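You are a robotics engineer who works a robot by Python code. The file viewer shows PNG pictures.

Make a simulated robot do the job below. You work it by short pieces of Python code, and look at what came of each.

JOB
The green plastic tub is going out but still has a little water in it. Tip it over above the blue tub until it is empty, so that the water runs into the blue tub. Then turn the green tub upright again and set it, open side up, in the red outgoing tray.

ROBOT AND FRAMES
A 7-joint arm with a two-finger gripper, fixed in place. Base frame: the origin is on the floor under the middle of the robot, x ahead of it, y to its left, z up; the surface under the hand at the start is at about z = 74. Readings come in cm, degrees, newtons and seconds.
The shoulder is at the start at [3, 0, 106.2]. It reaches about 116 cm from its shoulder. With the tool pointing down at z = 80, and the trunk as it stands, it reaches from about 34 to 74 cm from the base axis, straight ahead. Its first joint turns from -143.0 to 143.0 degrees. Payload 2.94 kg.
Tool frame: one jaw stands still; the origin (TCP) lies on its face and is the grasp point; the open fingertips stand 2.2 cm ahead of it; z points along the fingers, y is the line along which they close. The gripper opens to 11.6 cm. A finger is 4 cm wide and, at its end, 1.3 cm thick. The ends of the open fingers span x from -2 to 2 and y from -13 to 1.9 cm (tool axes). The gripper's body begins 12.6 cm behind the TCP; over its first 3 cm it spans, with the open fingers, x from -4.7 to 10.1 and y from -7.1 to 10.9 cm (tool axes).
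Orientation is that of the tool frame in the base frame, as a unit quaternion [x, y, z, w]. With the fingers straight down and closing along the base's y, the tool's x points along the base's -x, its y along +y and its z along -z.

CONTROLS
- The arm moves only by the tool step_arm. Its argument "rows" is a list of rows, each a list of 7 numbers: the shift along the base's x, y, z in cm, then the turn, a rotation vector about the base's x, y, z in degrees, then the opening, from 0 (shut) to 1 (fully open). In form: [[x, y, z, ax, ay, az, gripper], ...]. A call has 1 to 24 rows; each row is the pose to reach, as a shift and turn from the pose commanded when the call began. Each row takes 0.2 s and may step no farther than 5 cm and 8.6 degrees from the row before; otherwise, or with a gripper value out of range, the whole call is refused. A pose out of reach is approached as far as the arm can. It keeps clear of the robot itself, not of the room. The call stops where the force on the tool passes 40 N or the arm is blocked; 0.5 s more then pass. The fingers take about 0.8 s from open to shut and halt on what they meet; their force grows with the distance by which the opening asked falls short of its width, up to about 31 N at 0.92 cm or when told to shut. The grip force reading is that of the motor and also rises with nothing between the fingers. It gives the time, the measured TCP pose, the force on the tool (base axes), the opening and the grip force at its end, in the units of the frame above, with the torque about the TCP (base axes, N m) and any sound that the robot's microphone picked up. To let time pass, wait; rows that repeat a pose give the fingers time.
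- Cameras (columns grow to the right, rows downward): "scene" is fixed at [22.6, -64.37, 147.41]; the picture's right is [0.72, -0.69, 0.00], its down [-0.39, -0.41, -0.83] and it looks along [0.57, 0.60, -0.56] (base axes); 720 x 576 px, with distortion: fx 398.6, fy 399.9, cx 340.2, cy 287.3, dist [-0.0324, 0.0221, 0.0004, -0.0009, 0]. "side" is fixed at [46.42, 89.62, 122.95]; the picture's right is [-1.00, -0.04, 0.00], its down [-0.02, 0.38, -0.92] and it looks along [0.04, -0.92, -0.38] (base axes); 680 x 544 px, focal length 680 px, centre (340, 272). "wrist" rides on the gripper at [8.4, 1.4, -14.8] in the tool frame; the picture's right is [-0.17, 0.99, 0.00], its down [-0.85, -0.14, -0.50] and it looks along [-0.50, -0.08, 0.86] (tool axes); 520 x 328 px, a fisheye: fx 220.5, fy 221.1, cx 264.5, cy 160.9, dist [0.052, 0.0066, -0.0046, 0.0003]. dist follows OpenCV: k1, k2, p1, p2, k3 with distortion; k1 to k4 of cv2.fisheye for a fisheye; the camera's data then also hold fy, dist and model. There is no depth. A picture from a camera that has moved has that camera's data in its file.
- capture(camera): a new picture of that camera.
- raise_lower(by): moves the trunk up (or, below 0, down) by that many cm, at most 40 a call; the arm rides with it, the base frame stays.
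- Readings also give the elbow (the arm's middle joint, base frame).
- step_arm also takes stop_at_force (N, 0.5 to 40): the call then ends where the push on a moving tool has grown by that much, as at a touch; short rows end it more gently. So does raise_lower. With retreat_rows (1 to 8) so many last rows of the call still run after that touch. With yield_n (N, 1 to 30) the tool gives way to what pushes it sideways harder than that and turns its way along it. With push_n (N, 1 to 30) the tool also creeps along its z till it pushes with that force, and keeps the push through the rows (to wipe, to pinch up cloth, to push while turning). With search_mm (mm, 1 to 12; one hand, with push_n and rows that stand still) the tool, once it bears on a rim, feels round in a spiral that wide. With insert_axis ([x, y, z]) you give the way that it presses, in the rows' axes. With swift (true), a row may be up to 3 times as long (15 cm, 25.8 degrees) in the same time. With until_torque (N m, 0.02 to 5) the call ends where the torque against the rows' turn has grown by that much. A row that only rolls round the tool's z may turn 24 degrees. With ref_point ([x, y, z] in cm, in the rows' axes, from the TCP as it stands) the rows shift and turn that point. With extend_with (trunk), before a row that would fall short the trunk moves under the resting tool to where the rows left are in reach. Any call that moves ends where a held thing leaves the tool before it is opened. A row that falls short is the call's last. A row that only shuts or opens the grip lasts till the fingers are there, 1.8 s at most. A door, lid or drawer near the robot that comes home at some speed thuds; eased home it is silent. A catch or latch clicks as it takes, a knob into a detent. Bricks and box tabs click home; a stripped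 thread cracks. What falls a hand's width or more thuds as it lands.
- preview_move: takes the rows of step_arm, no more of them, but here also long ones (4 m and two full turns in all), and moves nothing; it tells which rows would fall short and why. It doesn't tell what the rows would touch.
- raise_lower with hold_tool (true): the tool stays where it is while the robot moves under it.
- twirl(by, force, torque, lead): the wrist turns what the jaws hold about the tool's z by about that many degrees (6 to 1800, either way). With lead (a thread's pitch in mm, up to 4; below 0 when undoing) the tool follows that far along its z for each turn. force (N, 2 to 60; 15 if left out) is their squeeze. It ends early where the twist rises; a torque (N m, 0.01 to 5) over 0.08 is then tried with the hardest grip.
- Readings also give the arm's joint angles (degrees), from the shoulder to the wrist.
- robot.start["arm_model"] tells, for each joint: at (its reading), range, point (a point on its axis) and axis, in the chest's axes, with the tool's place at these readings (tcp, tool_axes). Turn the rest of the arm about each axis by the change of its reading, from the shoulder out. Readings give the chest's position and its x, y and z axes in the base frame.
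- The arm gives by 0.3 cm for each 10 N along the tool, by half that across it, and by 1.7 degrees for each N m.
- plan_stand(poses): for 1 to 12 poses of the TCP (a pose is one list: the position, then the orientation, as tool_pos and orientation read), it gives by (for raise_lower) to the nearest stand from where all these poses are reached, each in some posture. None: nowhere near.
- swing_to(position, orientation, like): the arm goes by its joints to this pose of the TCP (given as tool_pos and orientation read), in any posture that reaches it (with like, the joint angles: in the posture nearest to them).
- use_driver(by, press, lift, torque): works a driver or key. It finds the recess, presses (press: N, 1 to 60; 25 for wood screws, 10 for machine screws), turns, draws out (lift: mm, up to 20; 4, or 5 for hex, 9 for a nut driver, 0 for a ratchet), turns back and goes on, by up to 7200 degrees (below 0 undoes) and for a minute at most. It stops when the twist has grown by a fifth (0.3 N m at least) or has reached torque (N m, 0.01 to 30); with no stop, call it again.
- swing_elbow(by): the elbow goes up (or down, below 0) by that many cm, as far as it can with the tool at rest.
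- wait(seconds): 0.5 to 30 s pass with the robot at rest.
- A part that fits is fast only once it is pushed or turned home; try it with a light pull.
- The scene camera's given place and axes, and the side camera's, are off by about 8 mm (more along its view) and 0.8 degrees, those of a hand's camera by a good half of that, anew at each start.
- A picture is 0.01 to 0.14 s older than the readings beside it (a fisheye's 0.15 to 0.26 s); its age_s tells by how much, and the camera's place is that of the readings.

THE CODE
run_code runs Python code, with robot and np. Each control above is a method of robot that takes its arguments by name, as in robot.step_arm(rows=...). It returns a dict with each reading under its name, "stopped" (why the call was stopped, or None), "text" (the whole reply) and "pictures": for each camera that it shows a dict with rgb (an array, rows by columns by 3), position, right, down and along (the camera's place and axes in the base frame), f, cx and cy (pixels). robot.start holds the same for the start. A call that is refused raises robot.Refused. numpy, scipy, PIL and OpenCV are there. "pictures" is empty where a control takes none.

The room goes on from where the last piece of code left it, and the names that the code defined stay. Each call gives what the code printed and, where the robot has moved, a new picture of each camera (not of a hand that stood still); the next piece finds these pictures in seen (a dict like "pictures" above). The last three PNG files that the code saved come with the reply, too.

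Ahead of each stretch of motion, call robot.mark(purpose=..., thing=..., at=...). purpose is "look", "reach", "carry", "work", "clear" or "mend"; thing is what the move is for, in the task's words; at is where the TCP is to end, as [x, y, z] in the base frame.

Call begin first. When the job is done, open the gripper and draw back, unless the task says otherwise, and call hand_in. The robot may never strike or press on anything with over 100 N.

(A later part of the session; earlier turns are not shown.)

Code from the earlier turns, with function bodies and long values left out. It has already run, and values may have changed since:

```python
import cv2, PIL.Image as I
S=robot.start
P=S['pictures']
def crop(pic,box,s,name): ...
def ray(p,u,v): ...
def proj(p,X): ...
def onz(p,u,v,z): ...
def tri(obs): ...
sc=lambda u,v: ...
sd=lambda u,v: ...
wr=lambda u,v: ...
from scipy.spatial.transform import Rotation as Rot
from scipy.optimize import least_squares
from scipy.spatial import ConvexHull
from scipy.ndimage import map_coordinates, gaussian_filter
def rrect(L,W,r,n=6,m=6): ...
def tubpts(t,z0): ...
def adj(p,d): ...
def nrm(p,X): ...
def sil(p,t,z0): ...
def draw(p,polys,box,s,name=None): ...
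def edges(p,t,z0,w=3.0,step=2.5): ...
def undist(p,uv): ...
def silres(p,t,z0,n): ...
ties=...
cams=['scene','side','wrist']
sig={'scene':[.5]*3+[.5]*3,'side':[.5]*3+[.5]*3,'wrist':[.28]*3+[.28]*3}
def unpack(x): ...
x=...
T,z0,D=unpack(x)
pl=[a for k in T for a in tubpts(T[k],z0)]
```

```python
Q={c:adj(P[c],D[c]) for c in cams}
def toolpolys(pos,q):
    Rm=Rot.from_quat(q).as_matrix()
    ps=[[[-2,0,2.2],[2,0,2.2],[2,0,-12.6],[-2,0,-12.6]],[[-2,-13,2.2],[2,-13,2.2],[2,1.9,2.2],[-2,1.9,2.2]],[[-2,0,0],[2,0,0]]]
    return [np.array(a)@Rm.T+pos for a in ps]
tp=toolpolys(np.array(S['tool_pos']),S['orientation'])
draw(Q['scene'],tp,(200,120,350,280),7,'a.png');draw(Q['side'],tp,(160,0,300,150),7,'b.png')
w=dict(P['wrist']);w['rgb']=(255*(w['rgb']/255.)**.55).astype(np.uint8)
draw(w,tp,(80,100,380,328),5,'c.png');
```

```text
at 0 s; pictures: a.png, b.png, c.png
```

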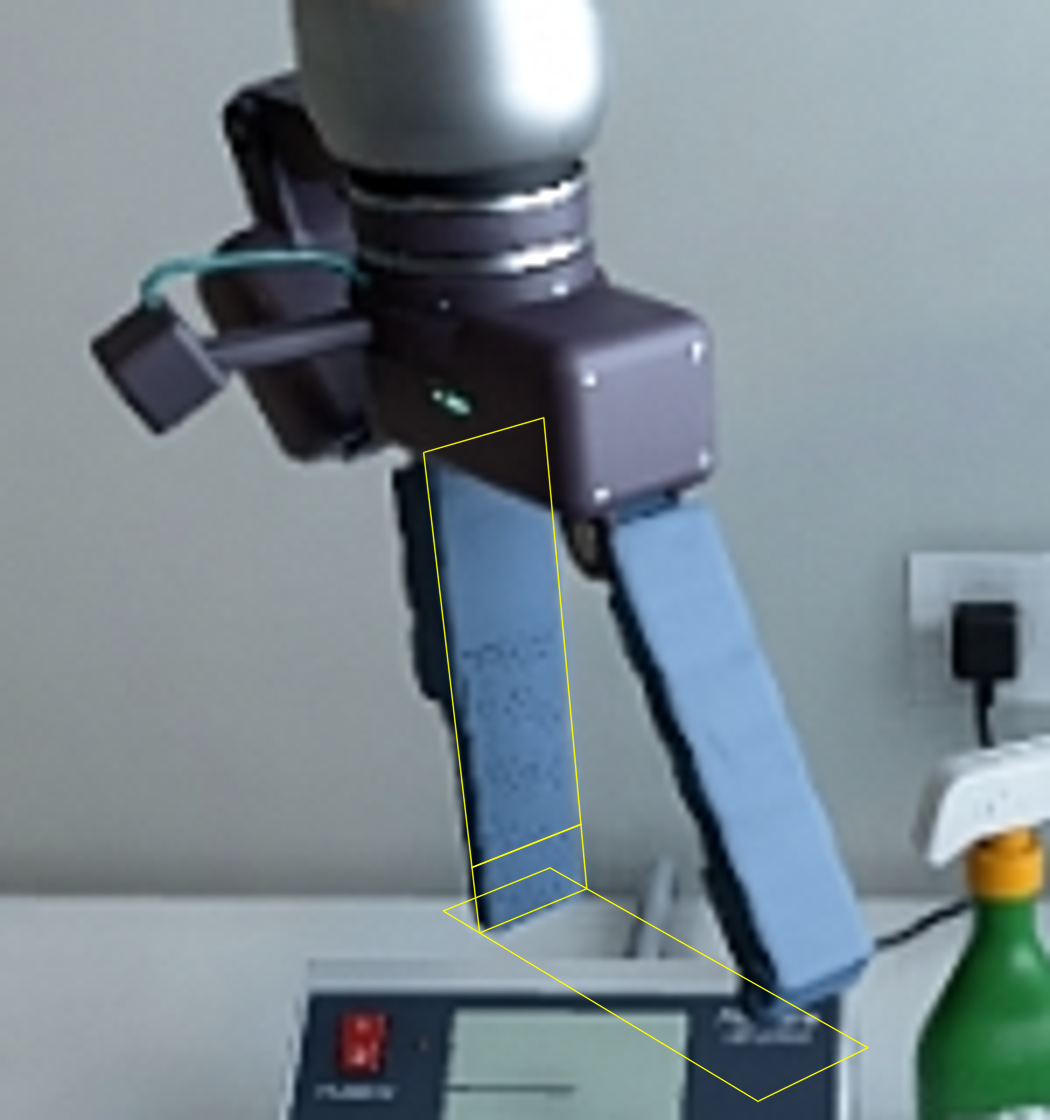

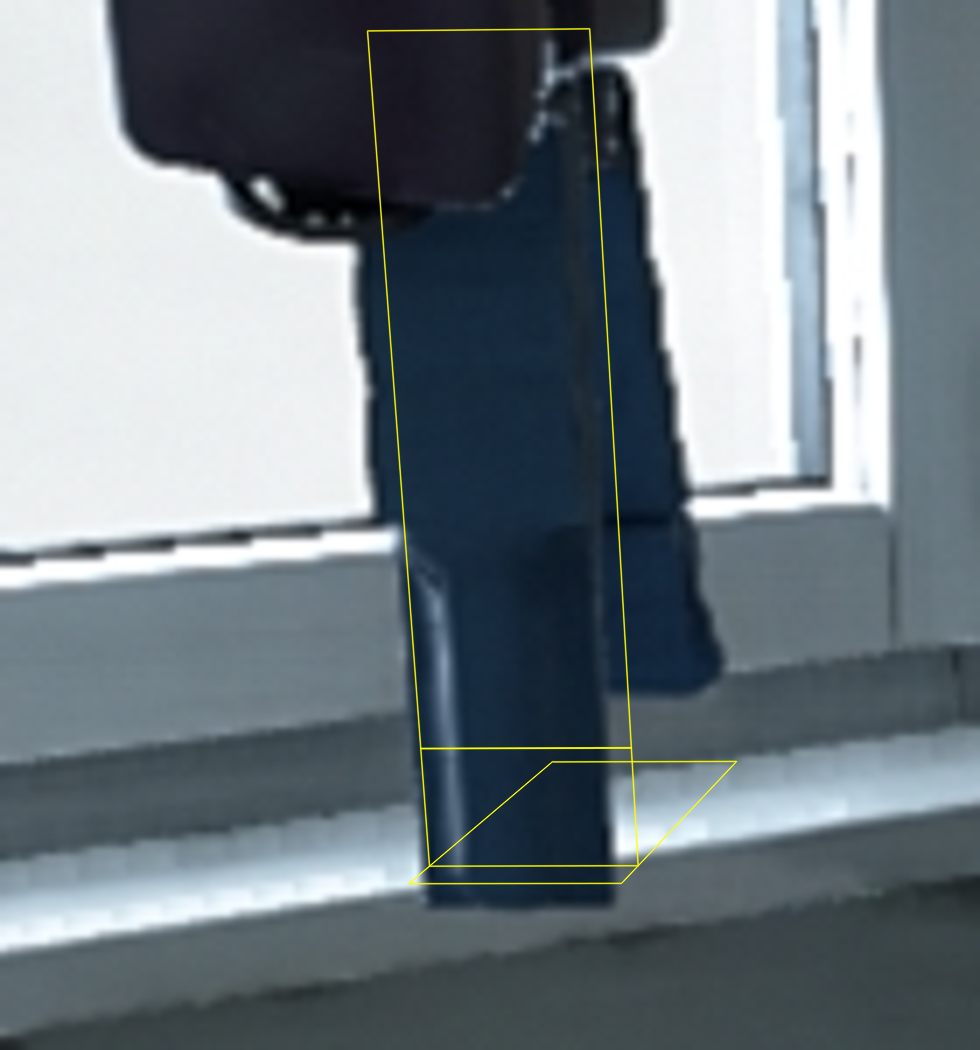

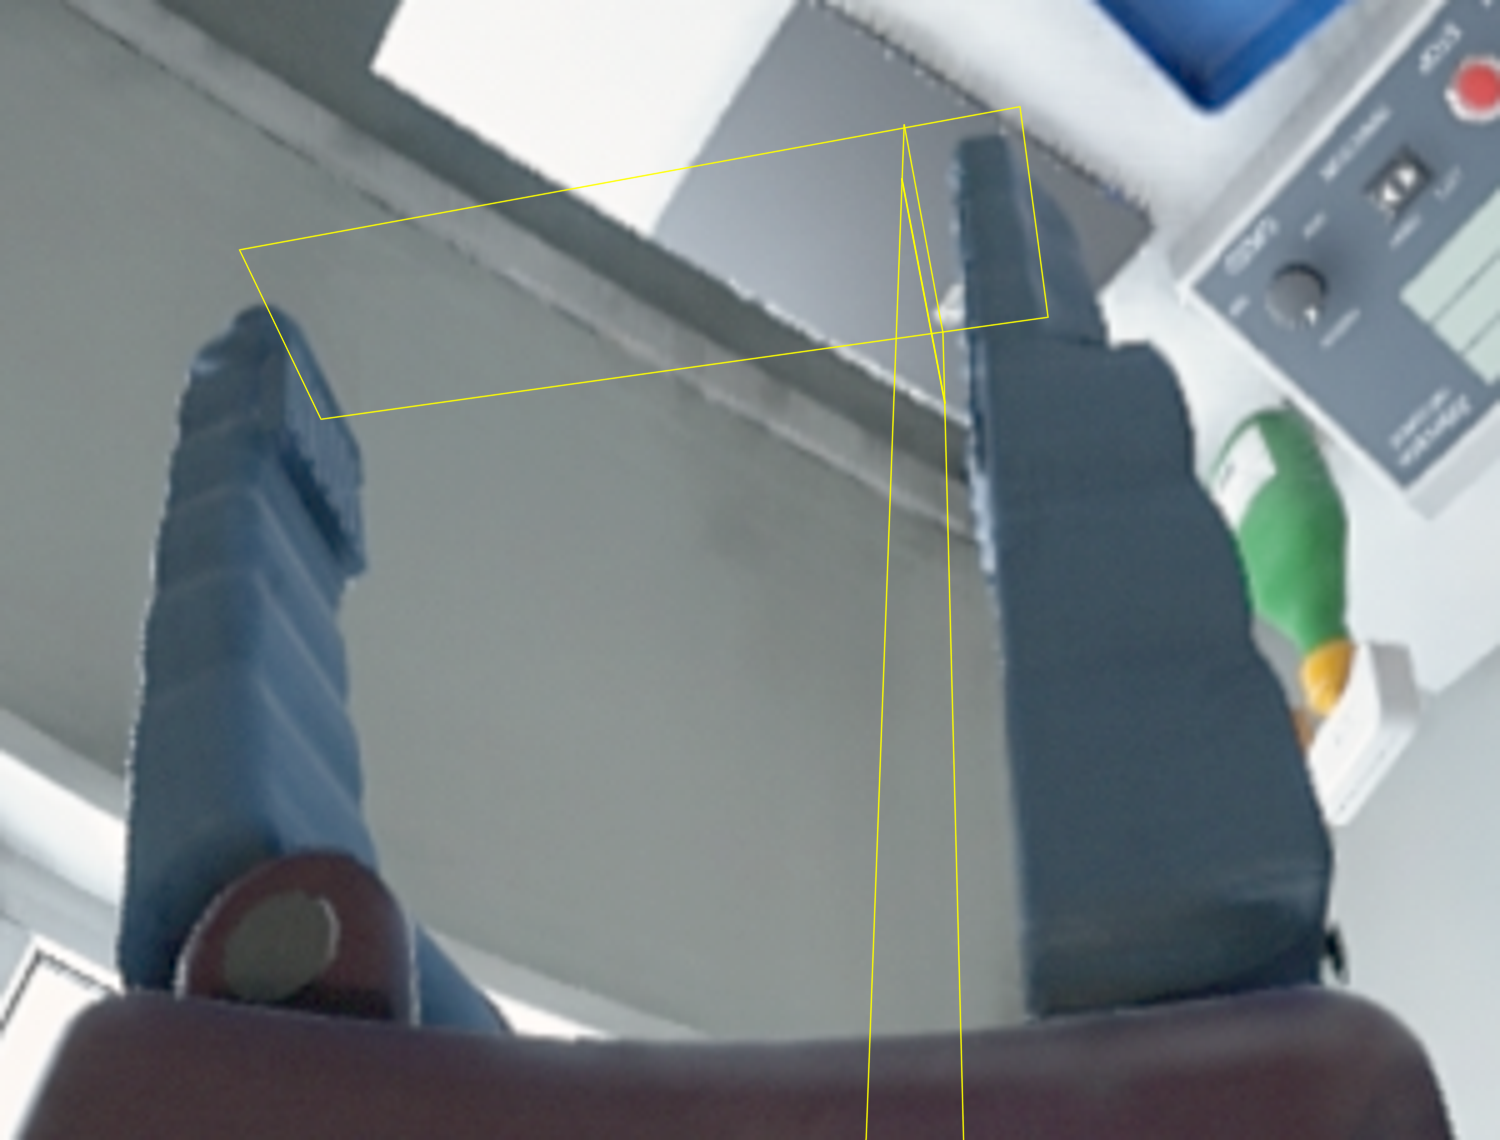

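```python
R0=Rot.from_quat(S['orientation']).as_matrix();p0=np.array(S['tool_pos'])
def intool(p,pos,Rm):
    q=dict(p);q['position']=Rm.T@(np.array(p['position'])-pos)
    for k in('right','down','along'):q[k]=Rm.T@np.array(p[k])
    return q
WT=intool(P['wrist'],p0,R0)
def onx(p,u,v,x):
    o,d=ray(p,u,v); return o+d*(x-o[0])/d[0]
f=lambda u,v,x:onx(WT,80+u/5-.5,100+v/5-.5,x)
for n,a in dict(hinge=(280,943,2.2),tipN=(262,305,2),rootN=(285,440,2),tipF=(358,432,-2),rootF=(365,572,-2),back=(195,355,2),fixN=(955,138,2),fixN2=(1005,135,2),fix3=(985,345,2),fix4=(1005,640,2),fix5=(1028,1000,2)).items():print(n,f(*a))
draw(w,[],(95,150,175,240),12,'c.png')
s=dict(P['scene']);s['rgb']=(255*(s['rgb']/255.)**.6).astype(np.uint8)
draw(s,[],(250,180,335,275),12,'a.png');
```

```text
hinge [  2.2   -4.15 -11.54]
tipN [  2.   -10.7   -0.57]
rootN [ 2.   -7.76 -4.77]
tipF [ -2.   -11.71   1.53]
rootF [-2.   -9.54 -2.71]
back [  2.   -11.23  -1.97]
fixN [2.   0.81 1.26]
fixN2 [2.   1.58 1.07]
fix3 [ 2.    0.98 -4.77]
fix4 [ 2.    0.94 -8.93]
fix5 [  2.     0.92 -11.81]
at 0 s; pictures: c.png, a.png
```

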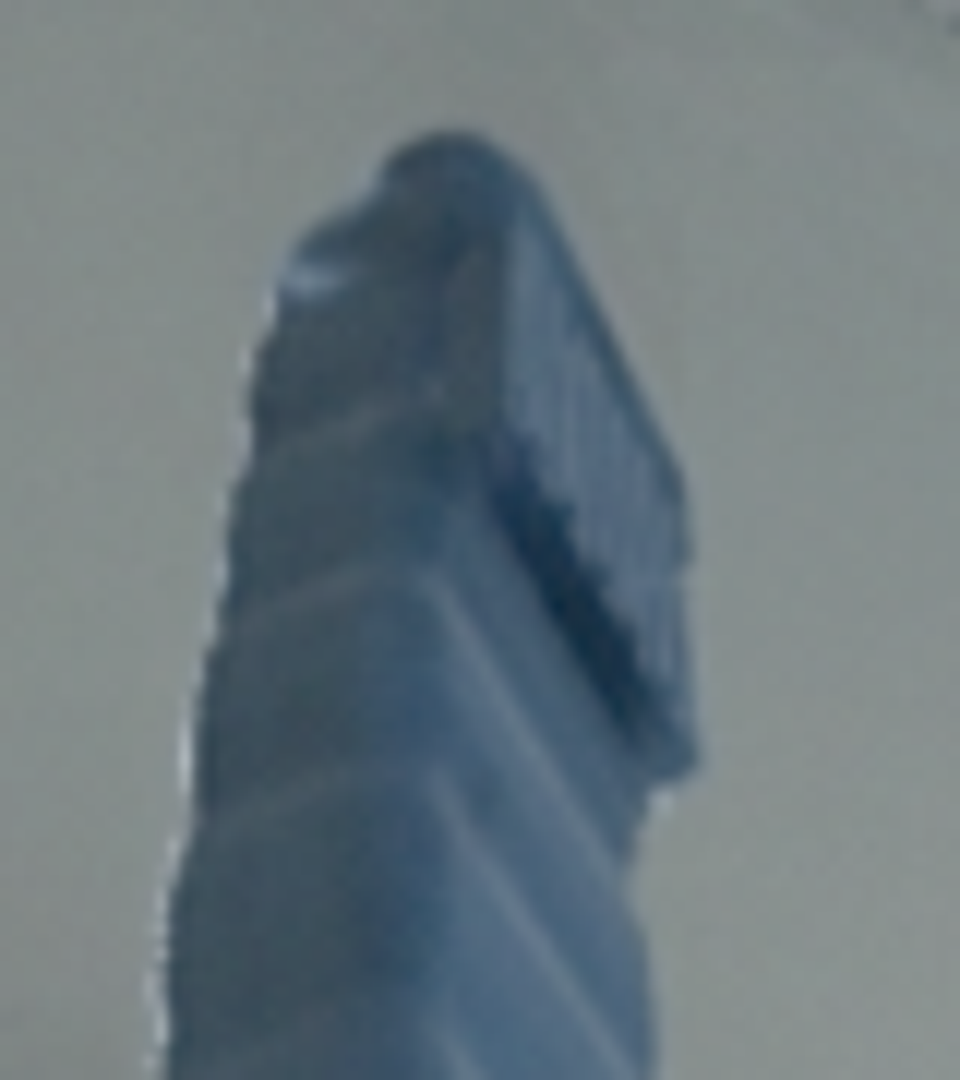

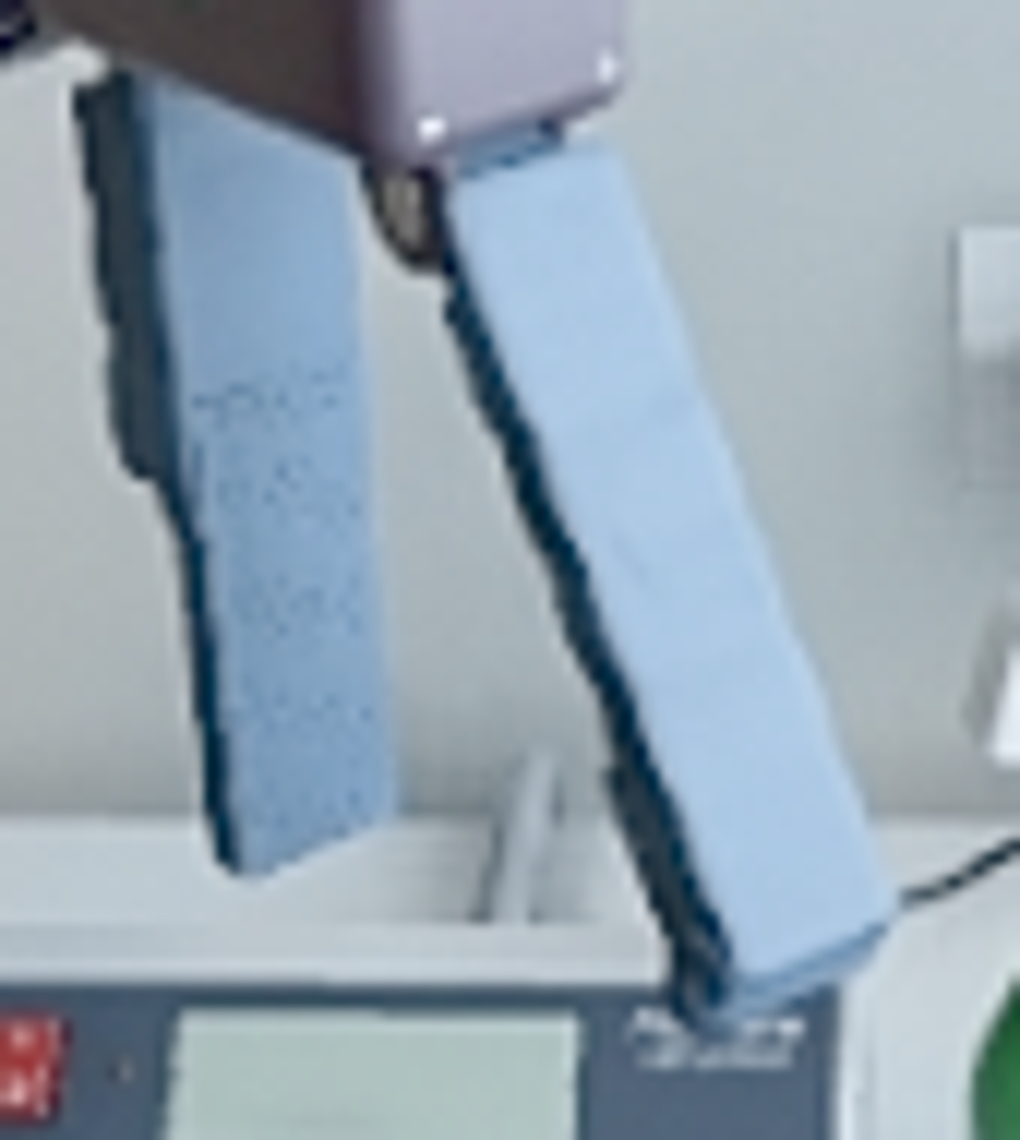

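```python
from scipy.spatial.transform import Slerp
def Rz(a):return Rot.from_euler('z',a,degrees=True)
def hd(a):return np.array([np.cos(np.radians(a)),np.sin(np.radians(a)),0])
lean=np.radians(8.5)
ty=np.array([-np.cos(lean),0,np.sin(lean)]);tz=np.array([-np.sin(lean),0,-np.cos(lean)])
Rg=Rot.from_matrix(np.c_[np.cross(ty,tz),ty,tz])   # tool in tub frame (origin rim centre, +X gripped wall)
pg=np.array([6.7,0,0])-tz*0.5
def tool_from_tub(c,Rt):return c+Rt.apply(pg),Rt*Rg
cmd=[p0.copy(),Rot.from_quat(S['orientation'])]
def mkrows(poses):
    return [list(map(float,np.r_[p-cmd[0],np.degrees((r*cmd[1].inv()).as_rotvec()),g])) for p,r,g in poses]
zr=76.65
G=tool_from_tub(np.r_[T['g'][:2],zr],Rz(T['g'][2]))
lip=np.array([-6.6,-4.85,0])
def pourpose(th,psi=-85,p=130,h=4):
    Rt=Rot.from_rotvec(hd(p+90)*np.radians(th))*Rz(psi)
    L=np.r_[T['b'][:2],zr+h]-1.3*hd(p)
    return tool_from_tub(L-Rt.apply(lip),Rt)
print(Rz(-85).apply(lip))
Rd=tool_from_tub(np.r_[T['r'][:2],zr+1.5],Rz(T['r'][2]-180))
up=np.array([0,0,1.])
seq=[(G[0]+7*up,G[1]),G,(G[0]+5*up,G[1])]+[pourpose(t) for t in(0,20,40,60,80,100,110,80,40,0)]+[(Rd[0]+4*up,Rd[1]),Rd]
for p,r in seq:print(p,r.apply([0,0,1]))
print(robot.preview_move(rows=mkrows([(p,r,.3) for p,r in seq]))['text'])
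print(robot.plan_stand(poses=[list(map(float,np.r_[p,r.as_quat()])) for p,r in seq[1:10]+seq[-2:]])['text'])
```

```text
[-5.41  6.15  0.  ]
[48.67  9.94 84.14] [-0.11  0.1  -0.99]
[48.67  9.94 77.14] [-0.11  0.1  -0.99]
[48.67  9.94 82.14] [-0.11  0.1  -0.99]
[73.71 -3.24 81.14] [-0.01  0.15 -0.99]
[73.07 -2.48 85.81] [ 0.21 -0.12 -0.97]
[71.44 -0.54 89.86] [ 0.41 -0.36 -0.84]
[69.02  2.35 92.79] [ 0.58 -0.56 -0.6 ]
[66.1   5.83 94.26] [ 0.68 -0.68 -0.29]
[63.03  9.48 94.09] [ 0.7  -0.71  0.05]
[61.56 11.24 93.39] [ 0.69 -0.69  0.22]
[66.1   5.83 94.26] [ 0.68 -0.68 -0.29]
[71.44 -0.54 89.86] [ 0.41 -0.36 -0.84]
[73.71 -3.24 81.14] [-0.01  0.15 -0.99]
[58.63 31.04 82.64] [ 0.05  0.14 -0.99]
[58.63 31.04 78.64] [ 0.05  0.14 -0.99]
every row is in reach
by: 0.0
at 0 s; pictures: scene, wrist, side
```

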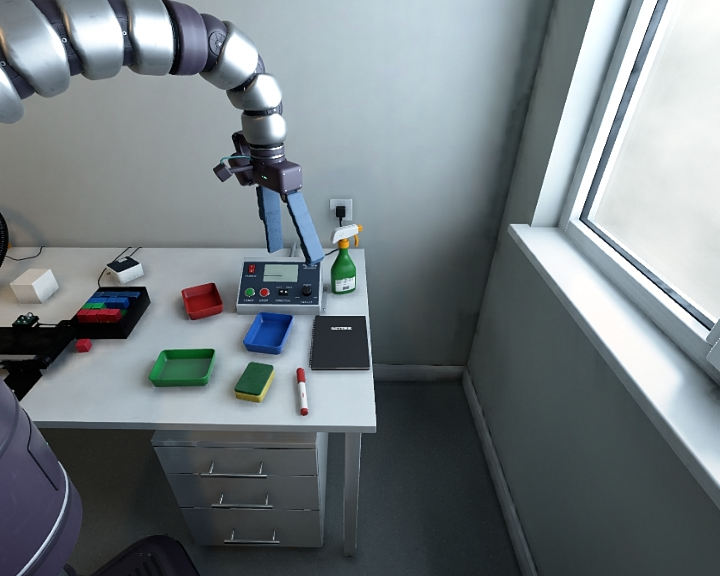

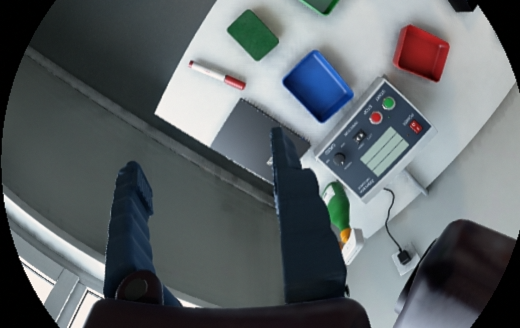

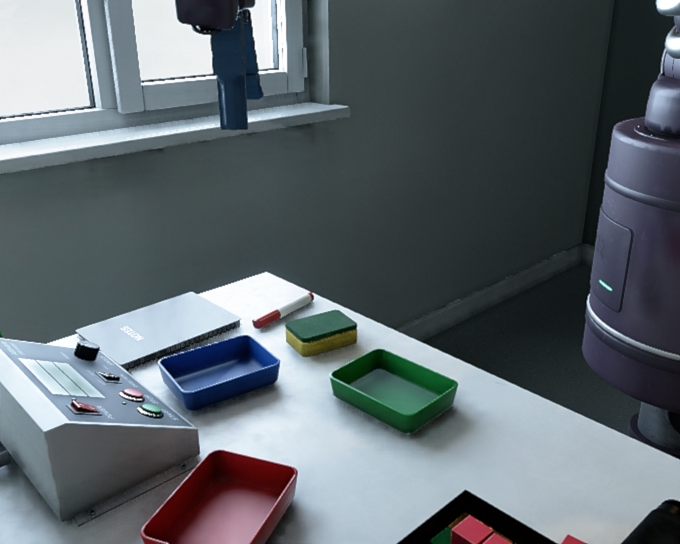

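```python
grip=1.0;log=[]
def go(poses,**kw):
    global grip
    r=robot.step_arm(rows=mkrows(poses),**kw)
    if r['stopped'] is None: cmd[0]=np.array(poses[-1][0]);cmd[1]=poses[-1][1]
    else: cmd[0]=np.array(r['tool_pos']);cmd[1]=Rot.from_quat(r['orientation'])
    grip=poses[-1][2];print(r['text']);print('err',np.array(r['tool_pos'])-poses[-1][0],np.degrees((Rot.from_quat(r['orientation'])*poses[-1][1].inv()).as_rotvec()))
    return r
def ease(n):
    t=np.arange(1,n+1)/n;return t*t*(3-2*t)
def bez(cp,s):
    cp=[np.array(c,float) for c in cp]
    while len(cp)>1:cp=[a+(b-a)*s for a,b in zip(cp,cp[1:])]
    return cp[0]
def path(p,r,g,n,via=()):
    sl=Slerp([0,1],Rot.concatenate([cmd[1],r]))
    return [(bez([cmd[0],*via,p],s),sl(s),grip+(g-grip)*s) for s in ease(n)]
hov=G[0]+G[1].apply([0,0.6,-5.5])
robot.mark(purpose='reach',thing='green plastic tub',at=list(map(float,G[0])))
r=go(path(hov,G[1],0.22,13,via=[hov+G[1].apply([0,0,-10])]))
```

```text
clock: 3.6
tool_pos: [48.78, 9.66, 82.83]
orientation: [-0.405, 0.911, 0.069, -0.028]
contact_force: [0.0, -1.1, 0.0]
wrist_torque: [-0.02, -0.03, 0.0]
width: 2.68
gripper_force: 0.0
joint angles: [-14.4, 17.8, 9.3, 25.1, -10.0, 10.4, -39.3]
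elbow: [43.69, 2.82, 133.84]
joints allow a turn about the tool's z of: [240.0, -150.0]
trunk travel left (down, up): [-24.0, 25.0]
chest position: [0.3, 0.05, 114.48]
chest axes: [[1.0, 0.0, -0.0019], [0.0, 1.0, -0.0003], [0.0019, 0.0003, 1.0]]
err [-0.05 -0.13  0.16] [ 0.23 -0.16 -0.2 ]
at 4 s; pictures: scene, wrist, side
```

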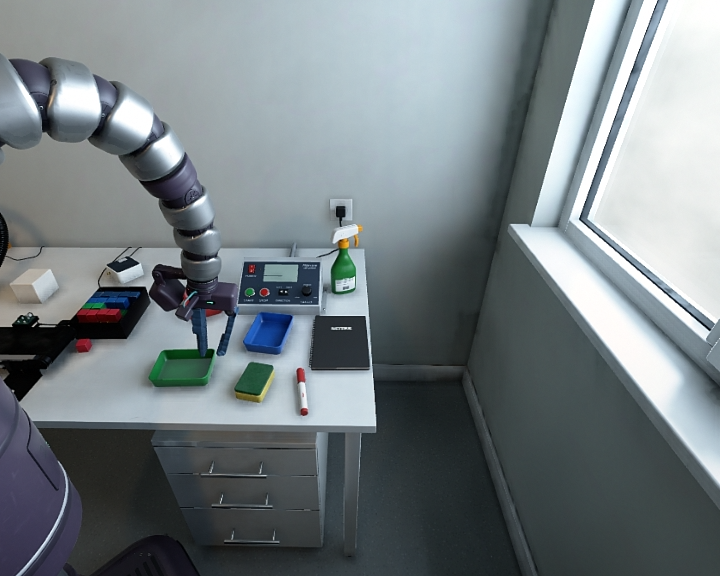

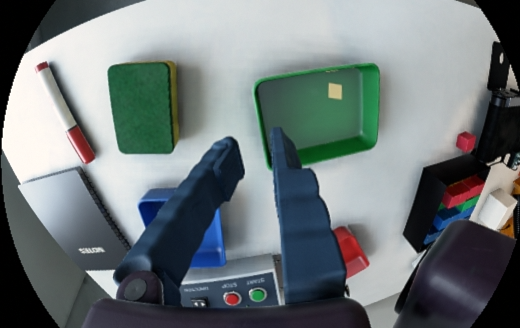

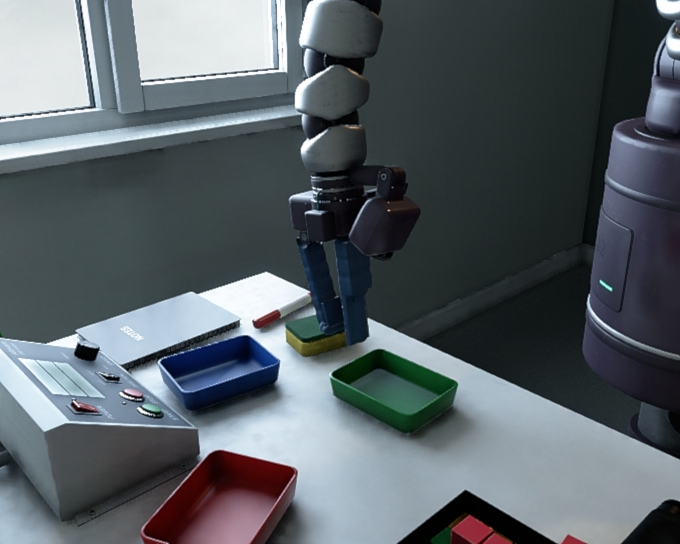

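```python
P1={k:dict(v) for k,v in seen.items()};r1=r
p1=np.array(r['tool_pos']);R1=Rot.from_quat(r['orientation']).as_matrix()
def gam(p,g=.6):
    q=dict(p);q['rgb']=(255*(p['rgb']/255.)**g).astype(np.uint8);return q
tp=toolpolys(p1,r['orientation']);tp=[tp[0]]
draw(gam(adj(P1['scene'],D['scene'])),tp,(170,295,260,375),13,'a.png');draw(gam(adj(P1['side'],D['side'])),tp,(280,230,400,360),8,'b.png')
draw(gam(P1['wrist'],.8),list(tubpts(T['g'],z0)),(180,40,400,220),6,'c.png');
```

```text
at 4 s; pictures: a.png, b.png, c.png
```

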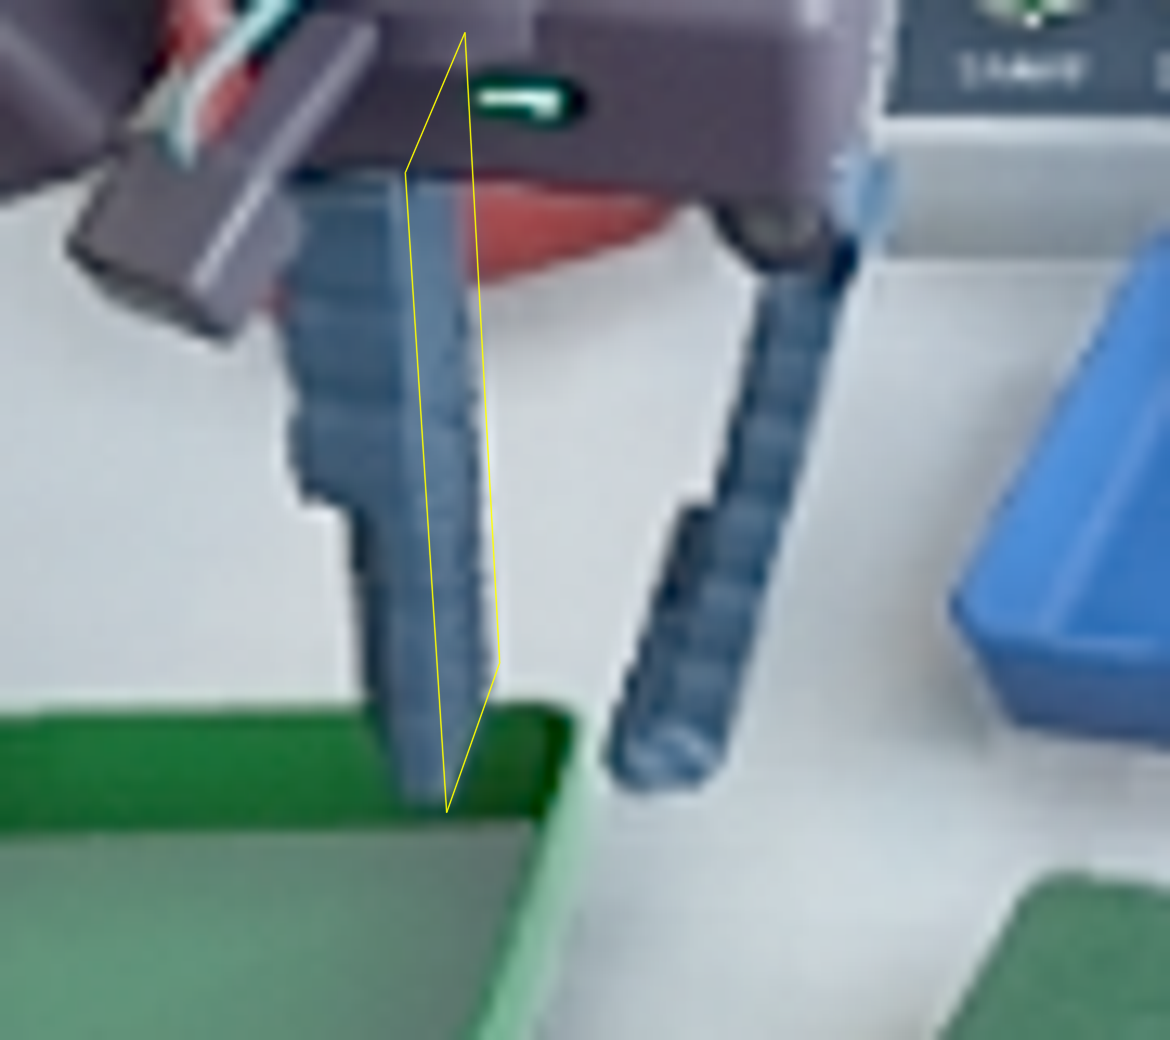

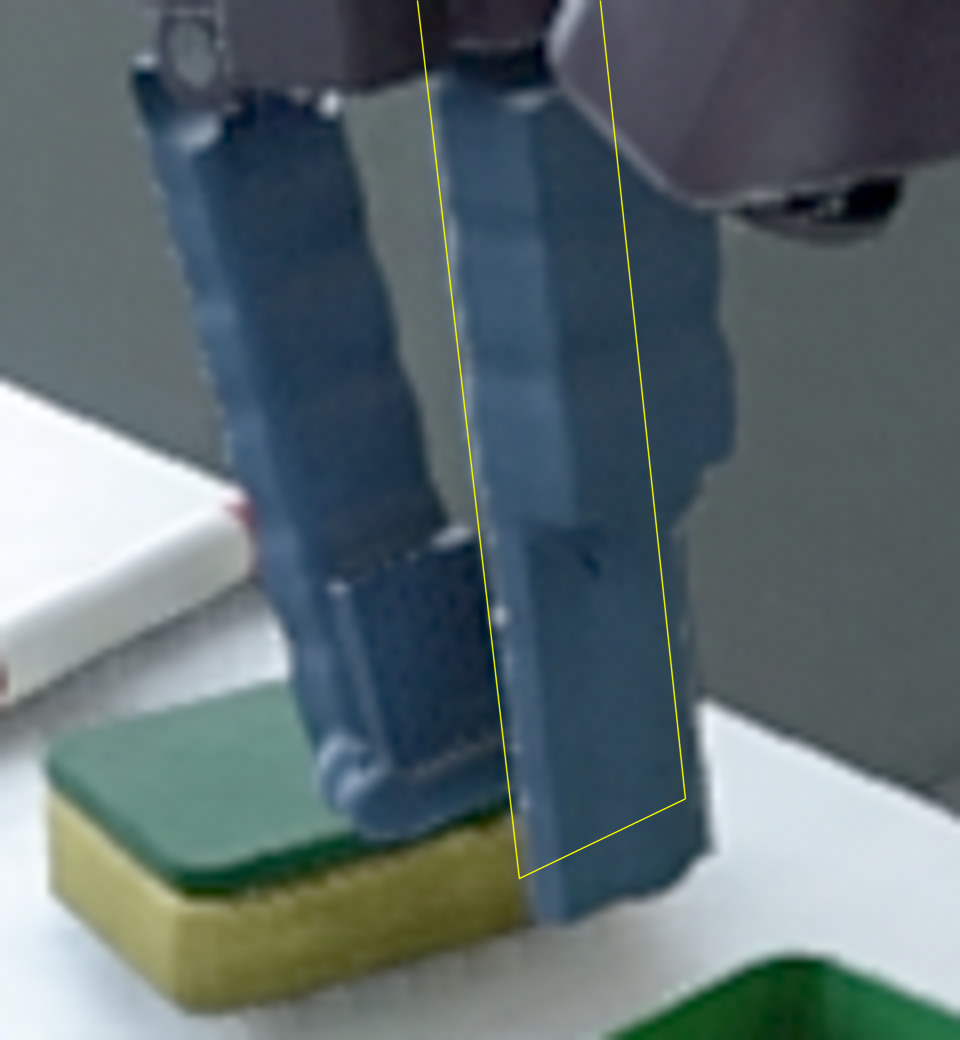

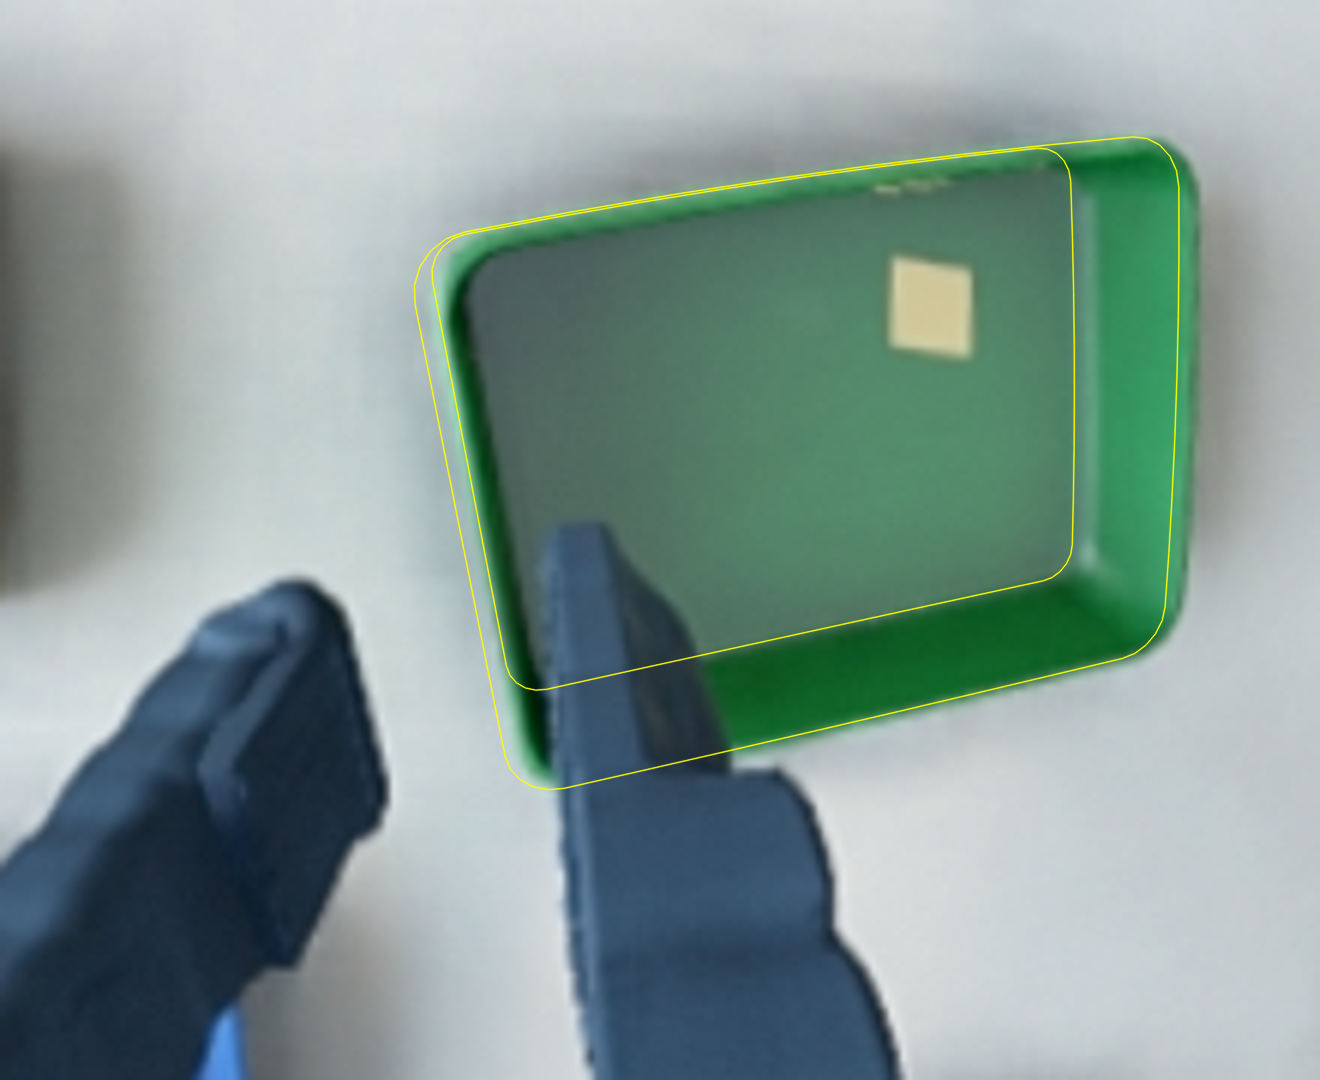

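```python
def wcam(p,Rm,d):return adj(p,np.r_[Rm@d[:3],Rm@d[3:]])
cc=lambda u,v,s,o:(o[0]+u/s-.5,o[1]+v/s-.5)
views={'scene':(P['scene'],'scene',R0,p0),'side':(P['side'],'side',R0,p0),'wrist':(P['wrist'],'wrist',R0,p0),
 'scene1':(P1['scene'],'scene',R1,p1),'side1':(P1['side'],'side',R1,p1),'wrist1':(P1['wrist'],'wrist',R1,p1)}
def getcams(D):return {n:(wcam(p,Rm,D[c]) if c=='wrist' else adj(p,D[c])) for n,(p,c,Rm,_) in views.items()}
fo=[('scene',1,0,cc(487,932,7,(200,120))),('scene',-1,0,cc(585,885,7,(200,120))),('side',1,1,cc(613,907,7,(160,0))),('side',-1,1,cc(425,907,7,(160,0))),
('scene1',1,0,cc(445,802,13,(170,295))),('scene1',1,1,cc(403,800,13,(170,295))),('side1',1,1,cc(712,850,8,(280,230))),('side1',-1,0,cc(535,920,8,(280,230))),('side1',-1,1,cc(566,926,8,(280,230))),
('wrist1',1,0,cc(550,524,6,(180,40))),('wrist1',1,1,cc(607,521,6,(180,40)))]
ties2=[list(t) for t in ties];ties2[2].append(('wrist1',257.5,295));ties2[3].append(('wrist1',231.5,298.5))
def unpack2(x):
    return {k:np.r_[x[i*3:i*3+3],x[9:14]] for i,k in enumerate('gbr')},x[14],{c:x[15+i*6:21+i*6] for i,c in enumerate(cams)},x[33:37]
x2=np.r_[T['g'][:3],T['b'][:3],T['r'][:3],13.8,10.3,3.05,.45,1.05,z0,D['scene'],D['side'],0,-.3,0,0,0,0,1.8,.3,1.1,2.2]
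use=[(c,k) for c in cams for k in 'gbr']+[('wrist1','g'),('wrist1','b')]
def okmask(c,k,e):
    if c=='wrist1' and k=='g':return e[~((e[:,0]>268)&(e[:,0]<306)&(e[:,1]>140))]
    if c=='wrist1' and k=='b':return e[((e[:,0]<168)&(e[:,1]<195))|((e[:,0]<143)&(e[:,1]<222))|((e[:,0]>196)&(e[:,1]>250))|((e[:,0]>220)&(e[:,1]>218))]
    return e
for it,w_ in enumerate([3,2,1.5,1.5]):
    T,z0,D,F=unpack2(x2);Q=getcams(D)
    E={(c,k):undist(Q[c],okmask(c,k,edges(Q[c],T[k],z0,w_))) for c,k in use}
    def res(x):
        T,z0,D,F=unpack2(x);Q=getcams(D)
        r=[silres(Q[c],T[k],z0,E[c,k])/1.0 for c,k in E]
        r+=[D[c]/sig[c] for c in cams]
        for t in ties2:
            X,_=tri([(Q[c],u,v) for c,u,v in t]); r+=[(proj(Q[c],X)[0]-[u,v])/.8 for c,u,v in t]
        r+=[[(F[3]-2.2)/.1]]
        for c,sx,b,uv in fo:
            r.append((proj(Q[c],views[c][2]@[sx*F[0],F[1+b],F[3]]+views[c][3])[0]-uv)/.6)
        return np.concatenate(r)
    o=least_squares(res,x2,loss='soft_l1',max_nfev=30);x2=o.x
    print(it,o.cost,len(o.fun))
T,z0,D,F=unpack2(x2);Q=getcams(D);print(T,z0,D,F,o.fun[-22:]);print(np.sqrt(np.diag(np.linalg.inv(o.jac.T@o.jac))))
pl=[a for k in T for a in tubpts(T[k],z0)]
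draw(Q['wrist1'],pl,(120,40,400,300),5,'c.png');
```

```text
0 126.25171078271015 1024
1 83.24544189701552 994
2 60.67120920255174 979
3 61.63103208561418 984
{'g': array([ 43.56,  14.  , -41.56,  13.78,  10.29,   3.02,   0.42,   1.14]), 'b': array([66.77, 10.27, 36.81, 13.78, 10.29,  3.02,  0.42,  1.14]), 'r': array([60.64, 36.97, 71.68, 13.78, 10.29,  3.02,  0.42,  1.14])} 74.17006198262396 {'scene': array([-0.1 ,  0.14, -0.21,  0.14, -0.17, -0.21]), 'side': array([ 0.25, -0.29, -0.16, -0.28, -0.49, -0.09]), 'wrist': array([ 0.44, -0.74, -0.45, -0.23, -0.05, -0.23])} [1.78 0.23 0.98 2.21] [-0.2  -0.28 -0.91  1.73 -0.63 -0.55 -0.74 -0.44 -0.88  0.59 -0.83  0.38
  0.79  0.7  -0.23 -0.41  0.19  0.22 -0.1   0.95 -1.26 -0.37]
[0.09 0.08 0.26 0.08 0.12 0.32 0.14 0.14 0.3  0.04 0.04 0.04 0.03 0.06
 0.12 0.31 0.22 0.28 0.13 0.13 0.2  0.31 0.21 0.2  0.11 0.1  0.18 0.07
 0.1  0.11 0.09 0.13 0.19 0.04 0.11 0.12 0.1 ]
at 4 s; pictures: c.png
```

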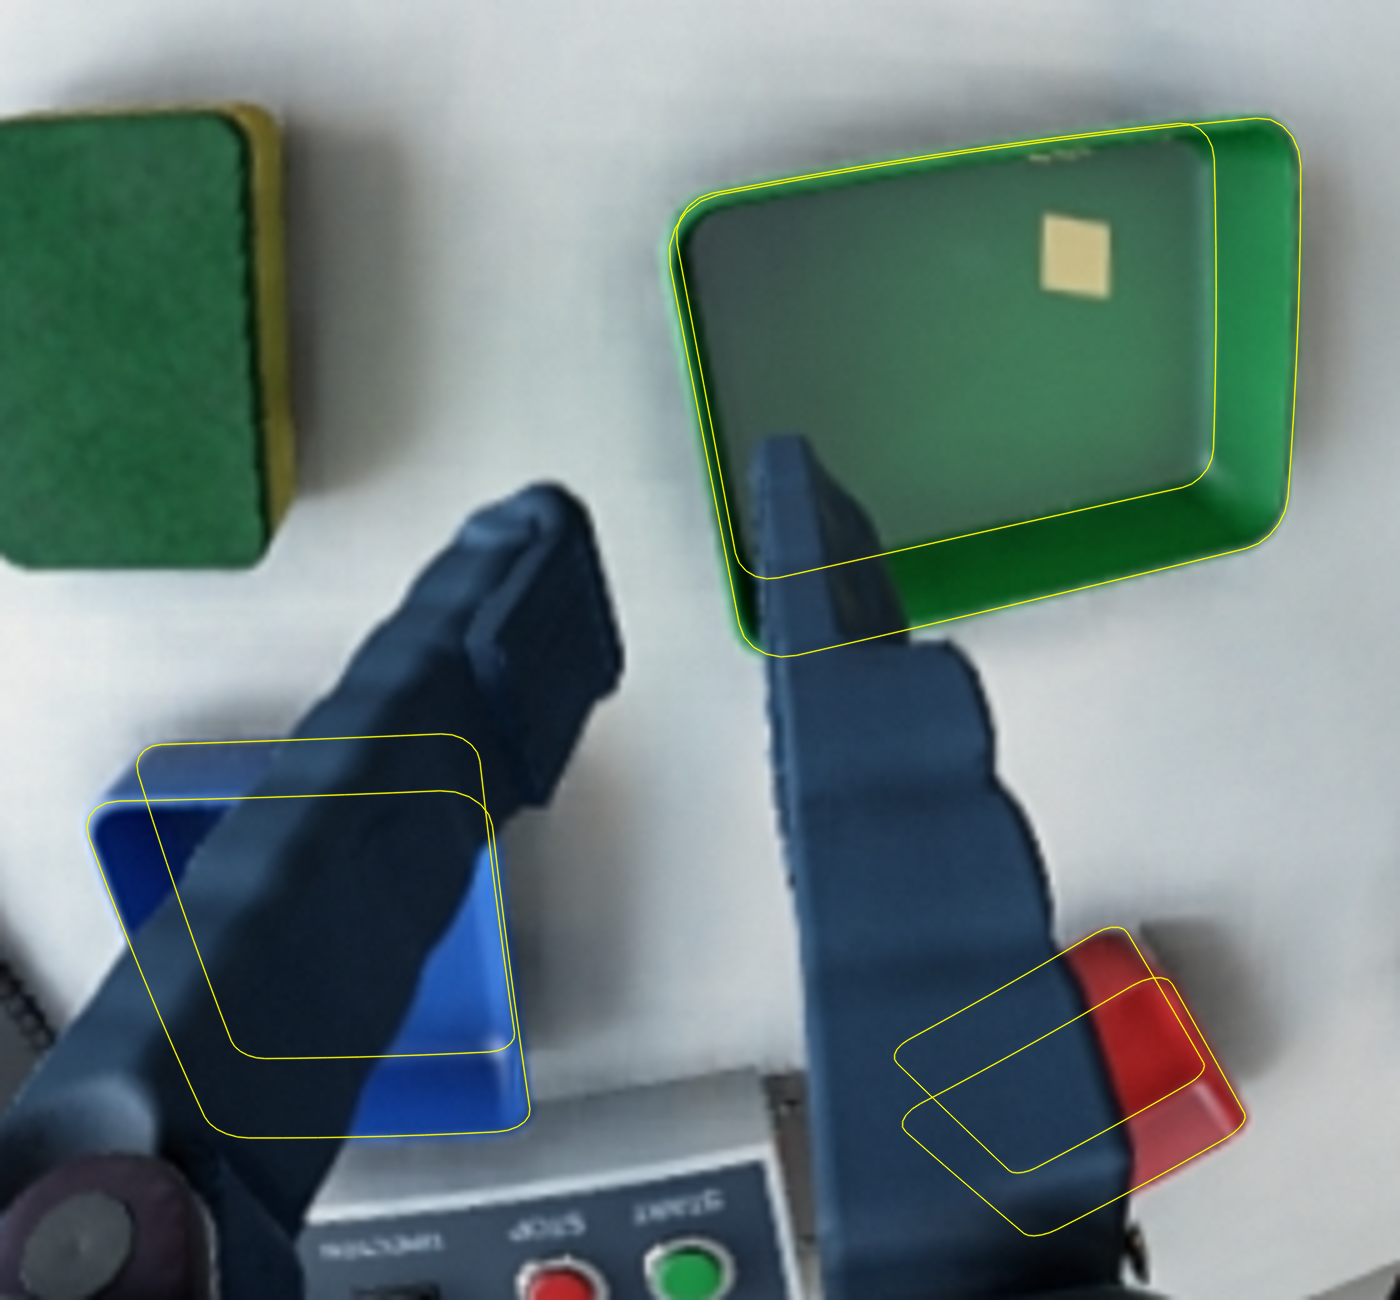

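```python
WT=intool(Q['wrist1'],p1,R1)
for n,a in dict(tip=(300,578),tipin=(335,600),padend=(308,645),padroot=(222,768)).items():print(n,onx(WT,*cc(*a,6,(180,40)),1.8))
print('hinge',onx(WT,135.5,288,2.2))
zr=z0+T['g'][5]
lean=np.radians(8.2)
ty=np.array([-np.cos(lean),0,np.sin(lean)]);tz=np.array([-np.sin(lean),0,-np.cos(lean)])
Rg=Rot.from_matrix(np.c_[np.cross(ty,tz),ty,tz])
pg=np.array([6.62,0,0])-tz*0.35
G=tool_from_tub(np.r_[T['g'][:2],zr],Rz(T['g'][2]));print(G[0])
robot.mark(purpose='reach',thing='green plastic tub',at=list(map(float,G[0])))
r=go(path(G[0],G[1],0.22,7,via=[G[0]+G[1].apply([0,1.0,-1.5])]),stop_at_force=6)
```

```text
tip [ 1.8  -3.31  1.73]
tipin [ 1.8  -2.69  0.77]
padend [ 1.8  -2.89 -0.5 ]
padroot [ 1.8  -3.48 -3.23]
hinge [  2.2   -5.08 -11.85]
[48.55  9.58 77.54]
clock: 6.4
tool_pos: [48.52, 9.62, 77.67]
orientation: [-0.409, 0.91, 0.067, -0.03]
contact_force: [0.5, 0.3, 0.2]
wrist_torque: [0.02, -0.02, 0.01]
width: 2.68
gripper_force: 0.0
joint angles: [-15.6, 20.1, 10.4, 24.6, -10.7, 8.8, -40.6]
elbow: [45.02, 3.35, 129.16]
joints allow a turn about the tool's z of: [240.0, -140.0]
trunk travel left (down, up): [-24.0, 25.0]
chest position: [0.32, 0.05, 114.48]
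chest axes: [[1.0, 0.0, -0.002], [0.0, 1.0, -0.0003], [0.002, 0.0003, 1.0]]
err [-0.03  0.04  0.13] [ 0.15  0.15 -0.04]
at 6 s; pictures: scene, wrist, side
```

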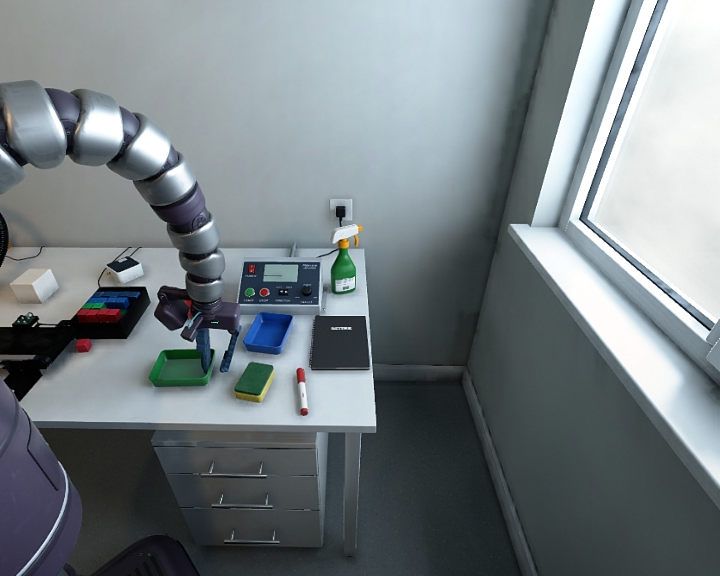

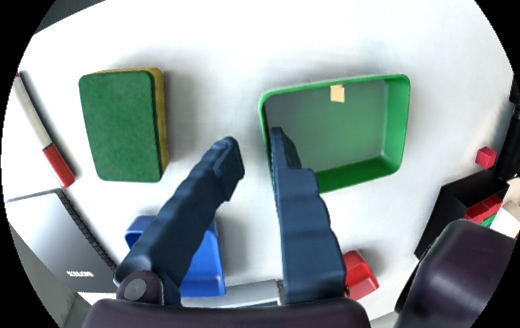

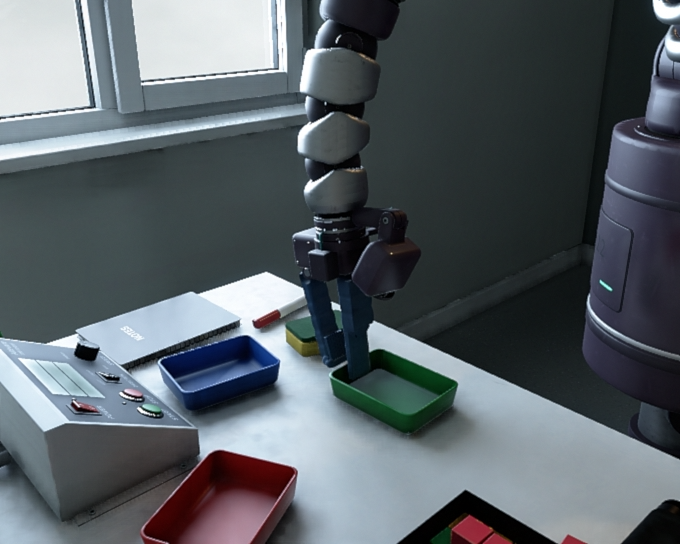

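```python
P2={k:dict(v) for k,v in seen.items()}
p2=np.array(r['tool_pos']);R2=Rot.from_quat(r['orientation']).as_matrix()
ST=intool(Q['scene1'],p1,R1);DT=intool(Q['side1'],p1,R1)
for xw in(1.6,1.8,2.0):
    print(xw,'scene',[onx(ST,*cc(*a,13,(170,295)),xw) for a in[(650,792),(610,755),(660,755),(425,803)]])
    print(xw,'side',[onx(DT,*cc(*a,8,(280,230)),-xw) for a in[(375,836),(345,770),(388,775),(340,587),(550,924)]])
    print(xw,'wrist',[onx(WT,*cc(*a,6,(180,40)),xw) for a in[(300,578),(335,600)]],[onx(WT,*cc(*a,6,(180,40)),-xw) for a in[(388,795),(355,840),(295,965)]])
C={'scene':adj(P2['scene'],D['scene']),'side':adj(P2['side'],D['side']),'wrist':wcam(P2['wrist'],R2,D['wrist'])}
pl=[tubpts(T['g'],z0)[0]]
draw(gam(C['scene']),pl,(180,325,250,395),14,'a.png');draw(gam(C['side']),pl,(305,320,395,400),12,'b.png')
draw(gam(C['wrist'],.6),pl,(195,85,325,215),8,'c.png');
```

```text
1.6 scene [array([ 1.6 , -3.58,  1.54]), array([ 1.6 , -2.87,  0.7 ]), array([ 1.6 , -3.77,  0.59]), array([1.6 , 0.51, 2.33])]
1.6 side [array([-1.6 , -3.59,  1.6 ]), array([-1.6 , -4.14,  0.52]), array([-1.6 , -3.08,  0.41]), array([-1.6 , -3.69, -2.8 ]), array([-1.6 ,  0.39,  2.34])]
1.6 wrist [array([ 1.6 , -3.43,  2.22]), array([ 1.6 , -2.79,  1.23])] [array([-1.6 , -2.71,  1.2 ]), array([-1.6 , -3.11,  0.13]), array([-1.6 , -3.63, -2.49])]
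1.8 scene [array([ 1.8 , -3.62,  1.34]), array([ 1.8 , -2.92,  0.5 ]), array([ 1.8 , -3.82,  0.39]), array([1.8 , 0.46, 2.13])]
1.8 side [array([-1.8 , -3.37,  1.48]), array([-1.8 , -3.91,  0.41]), array([-1.8 , -2.86,  0.3 ]), array([-1.8 , -3.46, -2.9 ]), array([-1.8 ,  0.61,  2.23])]
1.8 wrist [array([ 1.8 , -3.31,  1.73]), array([ 1.8 , -2.69,  0.77])] [array([-1.8 , -2.78,  1.52]), array([-1.8 , -3.18,  0.43]), array([-1.8 , -3.72, -2.25])]
2.0 scene [array([ 2.  , -3.67,  1.14]), array([ 2.  , -2.97,  0.31]), array([ 2.  , -3.87,  0.19]), array([2.  , 0.4 , 1.93])]
2.0 side [array([-2.  , -3.14,  1.37]), array([-2.  , -3.68,  0.3 ]), array([-2.  , -2.63,  0.19]), array([-2.  , -3.24, -3.  ]), array([-2.  ,  0.82,  2.11])]
2.0 wrist [array([ 2.  , -3.19,  1.23]), array([ 2.  , -2.59,  0.3 ])] [array([-2.  , -2.85,  1.84]), array([-2.  , -3.26,  0.73]), array([-2. , -3.8, -2. ])]
at 6 s; pictures: a.png, b.png, c.png
```

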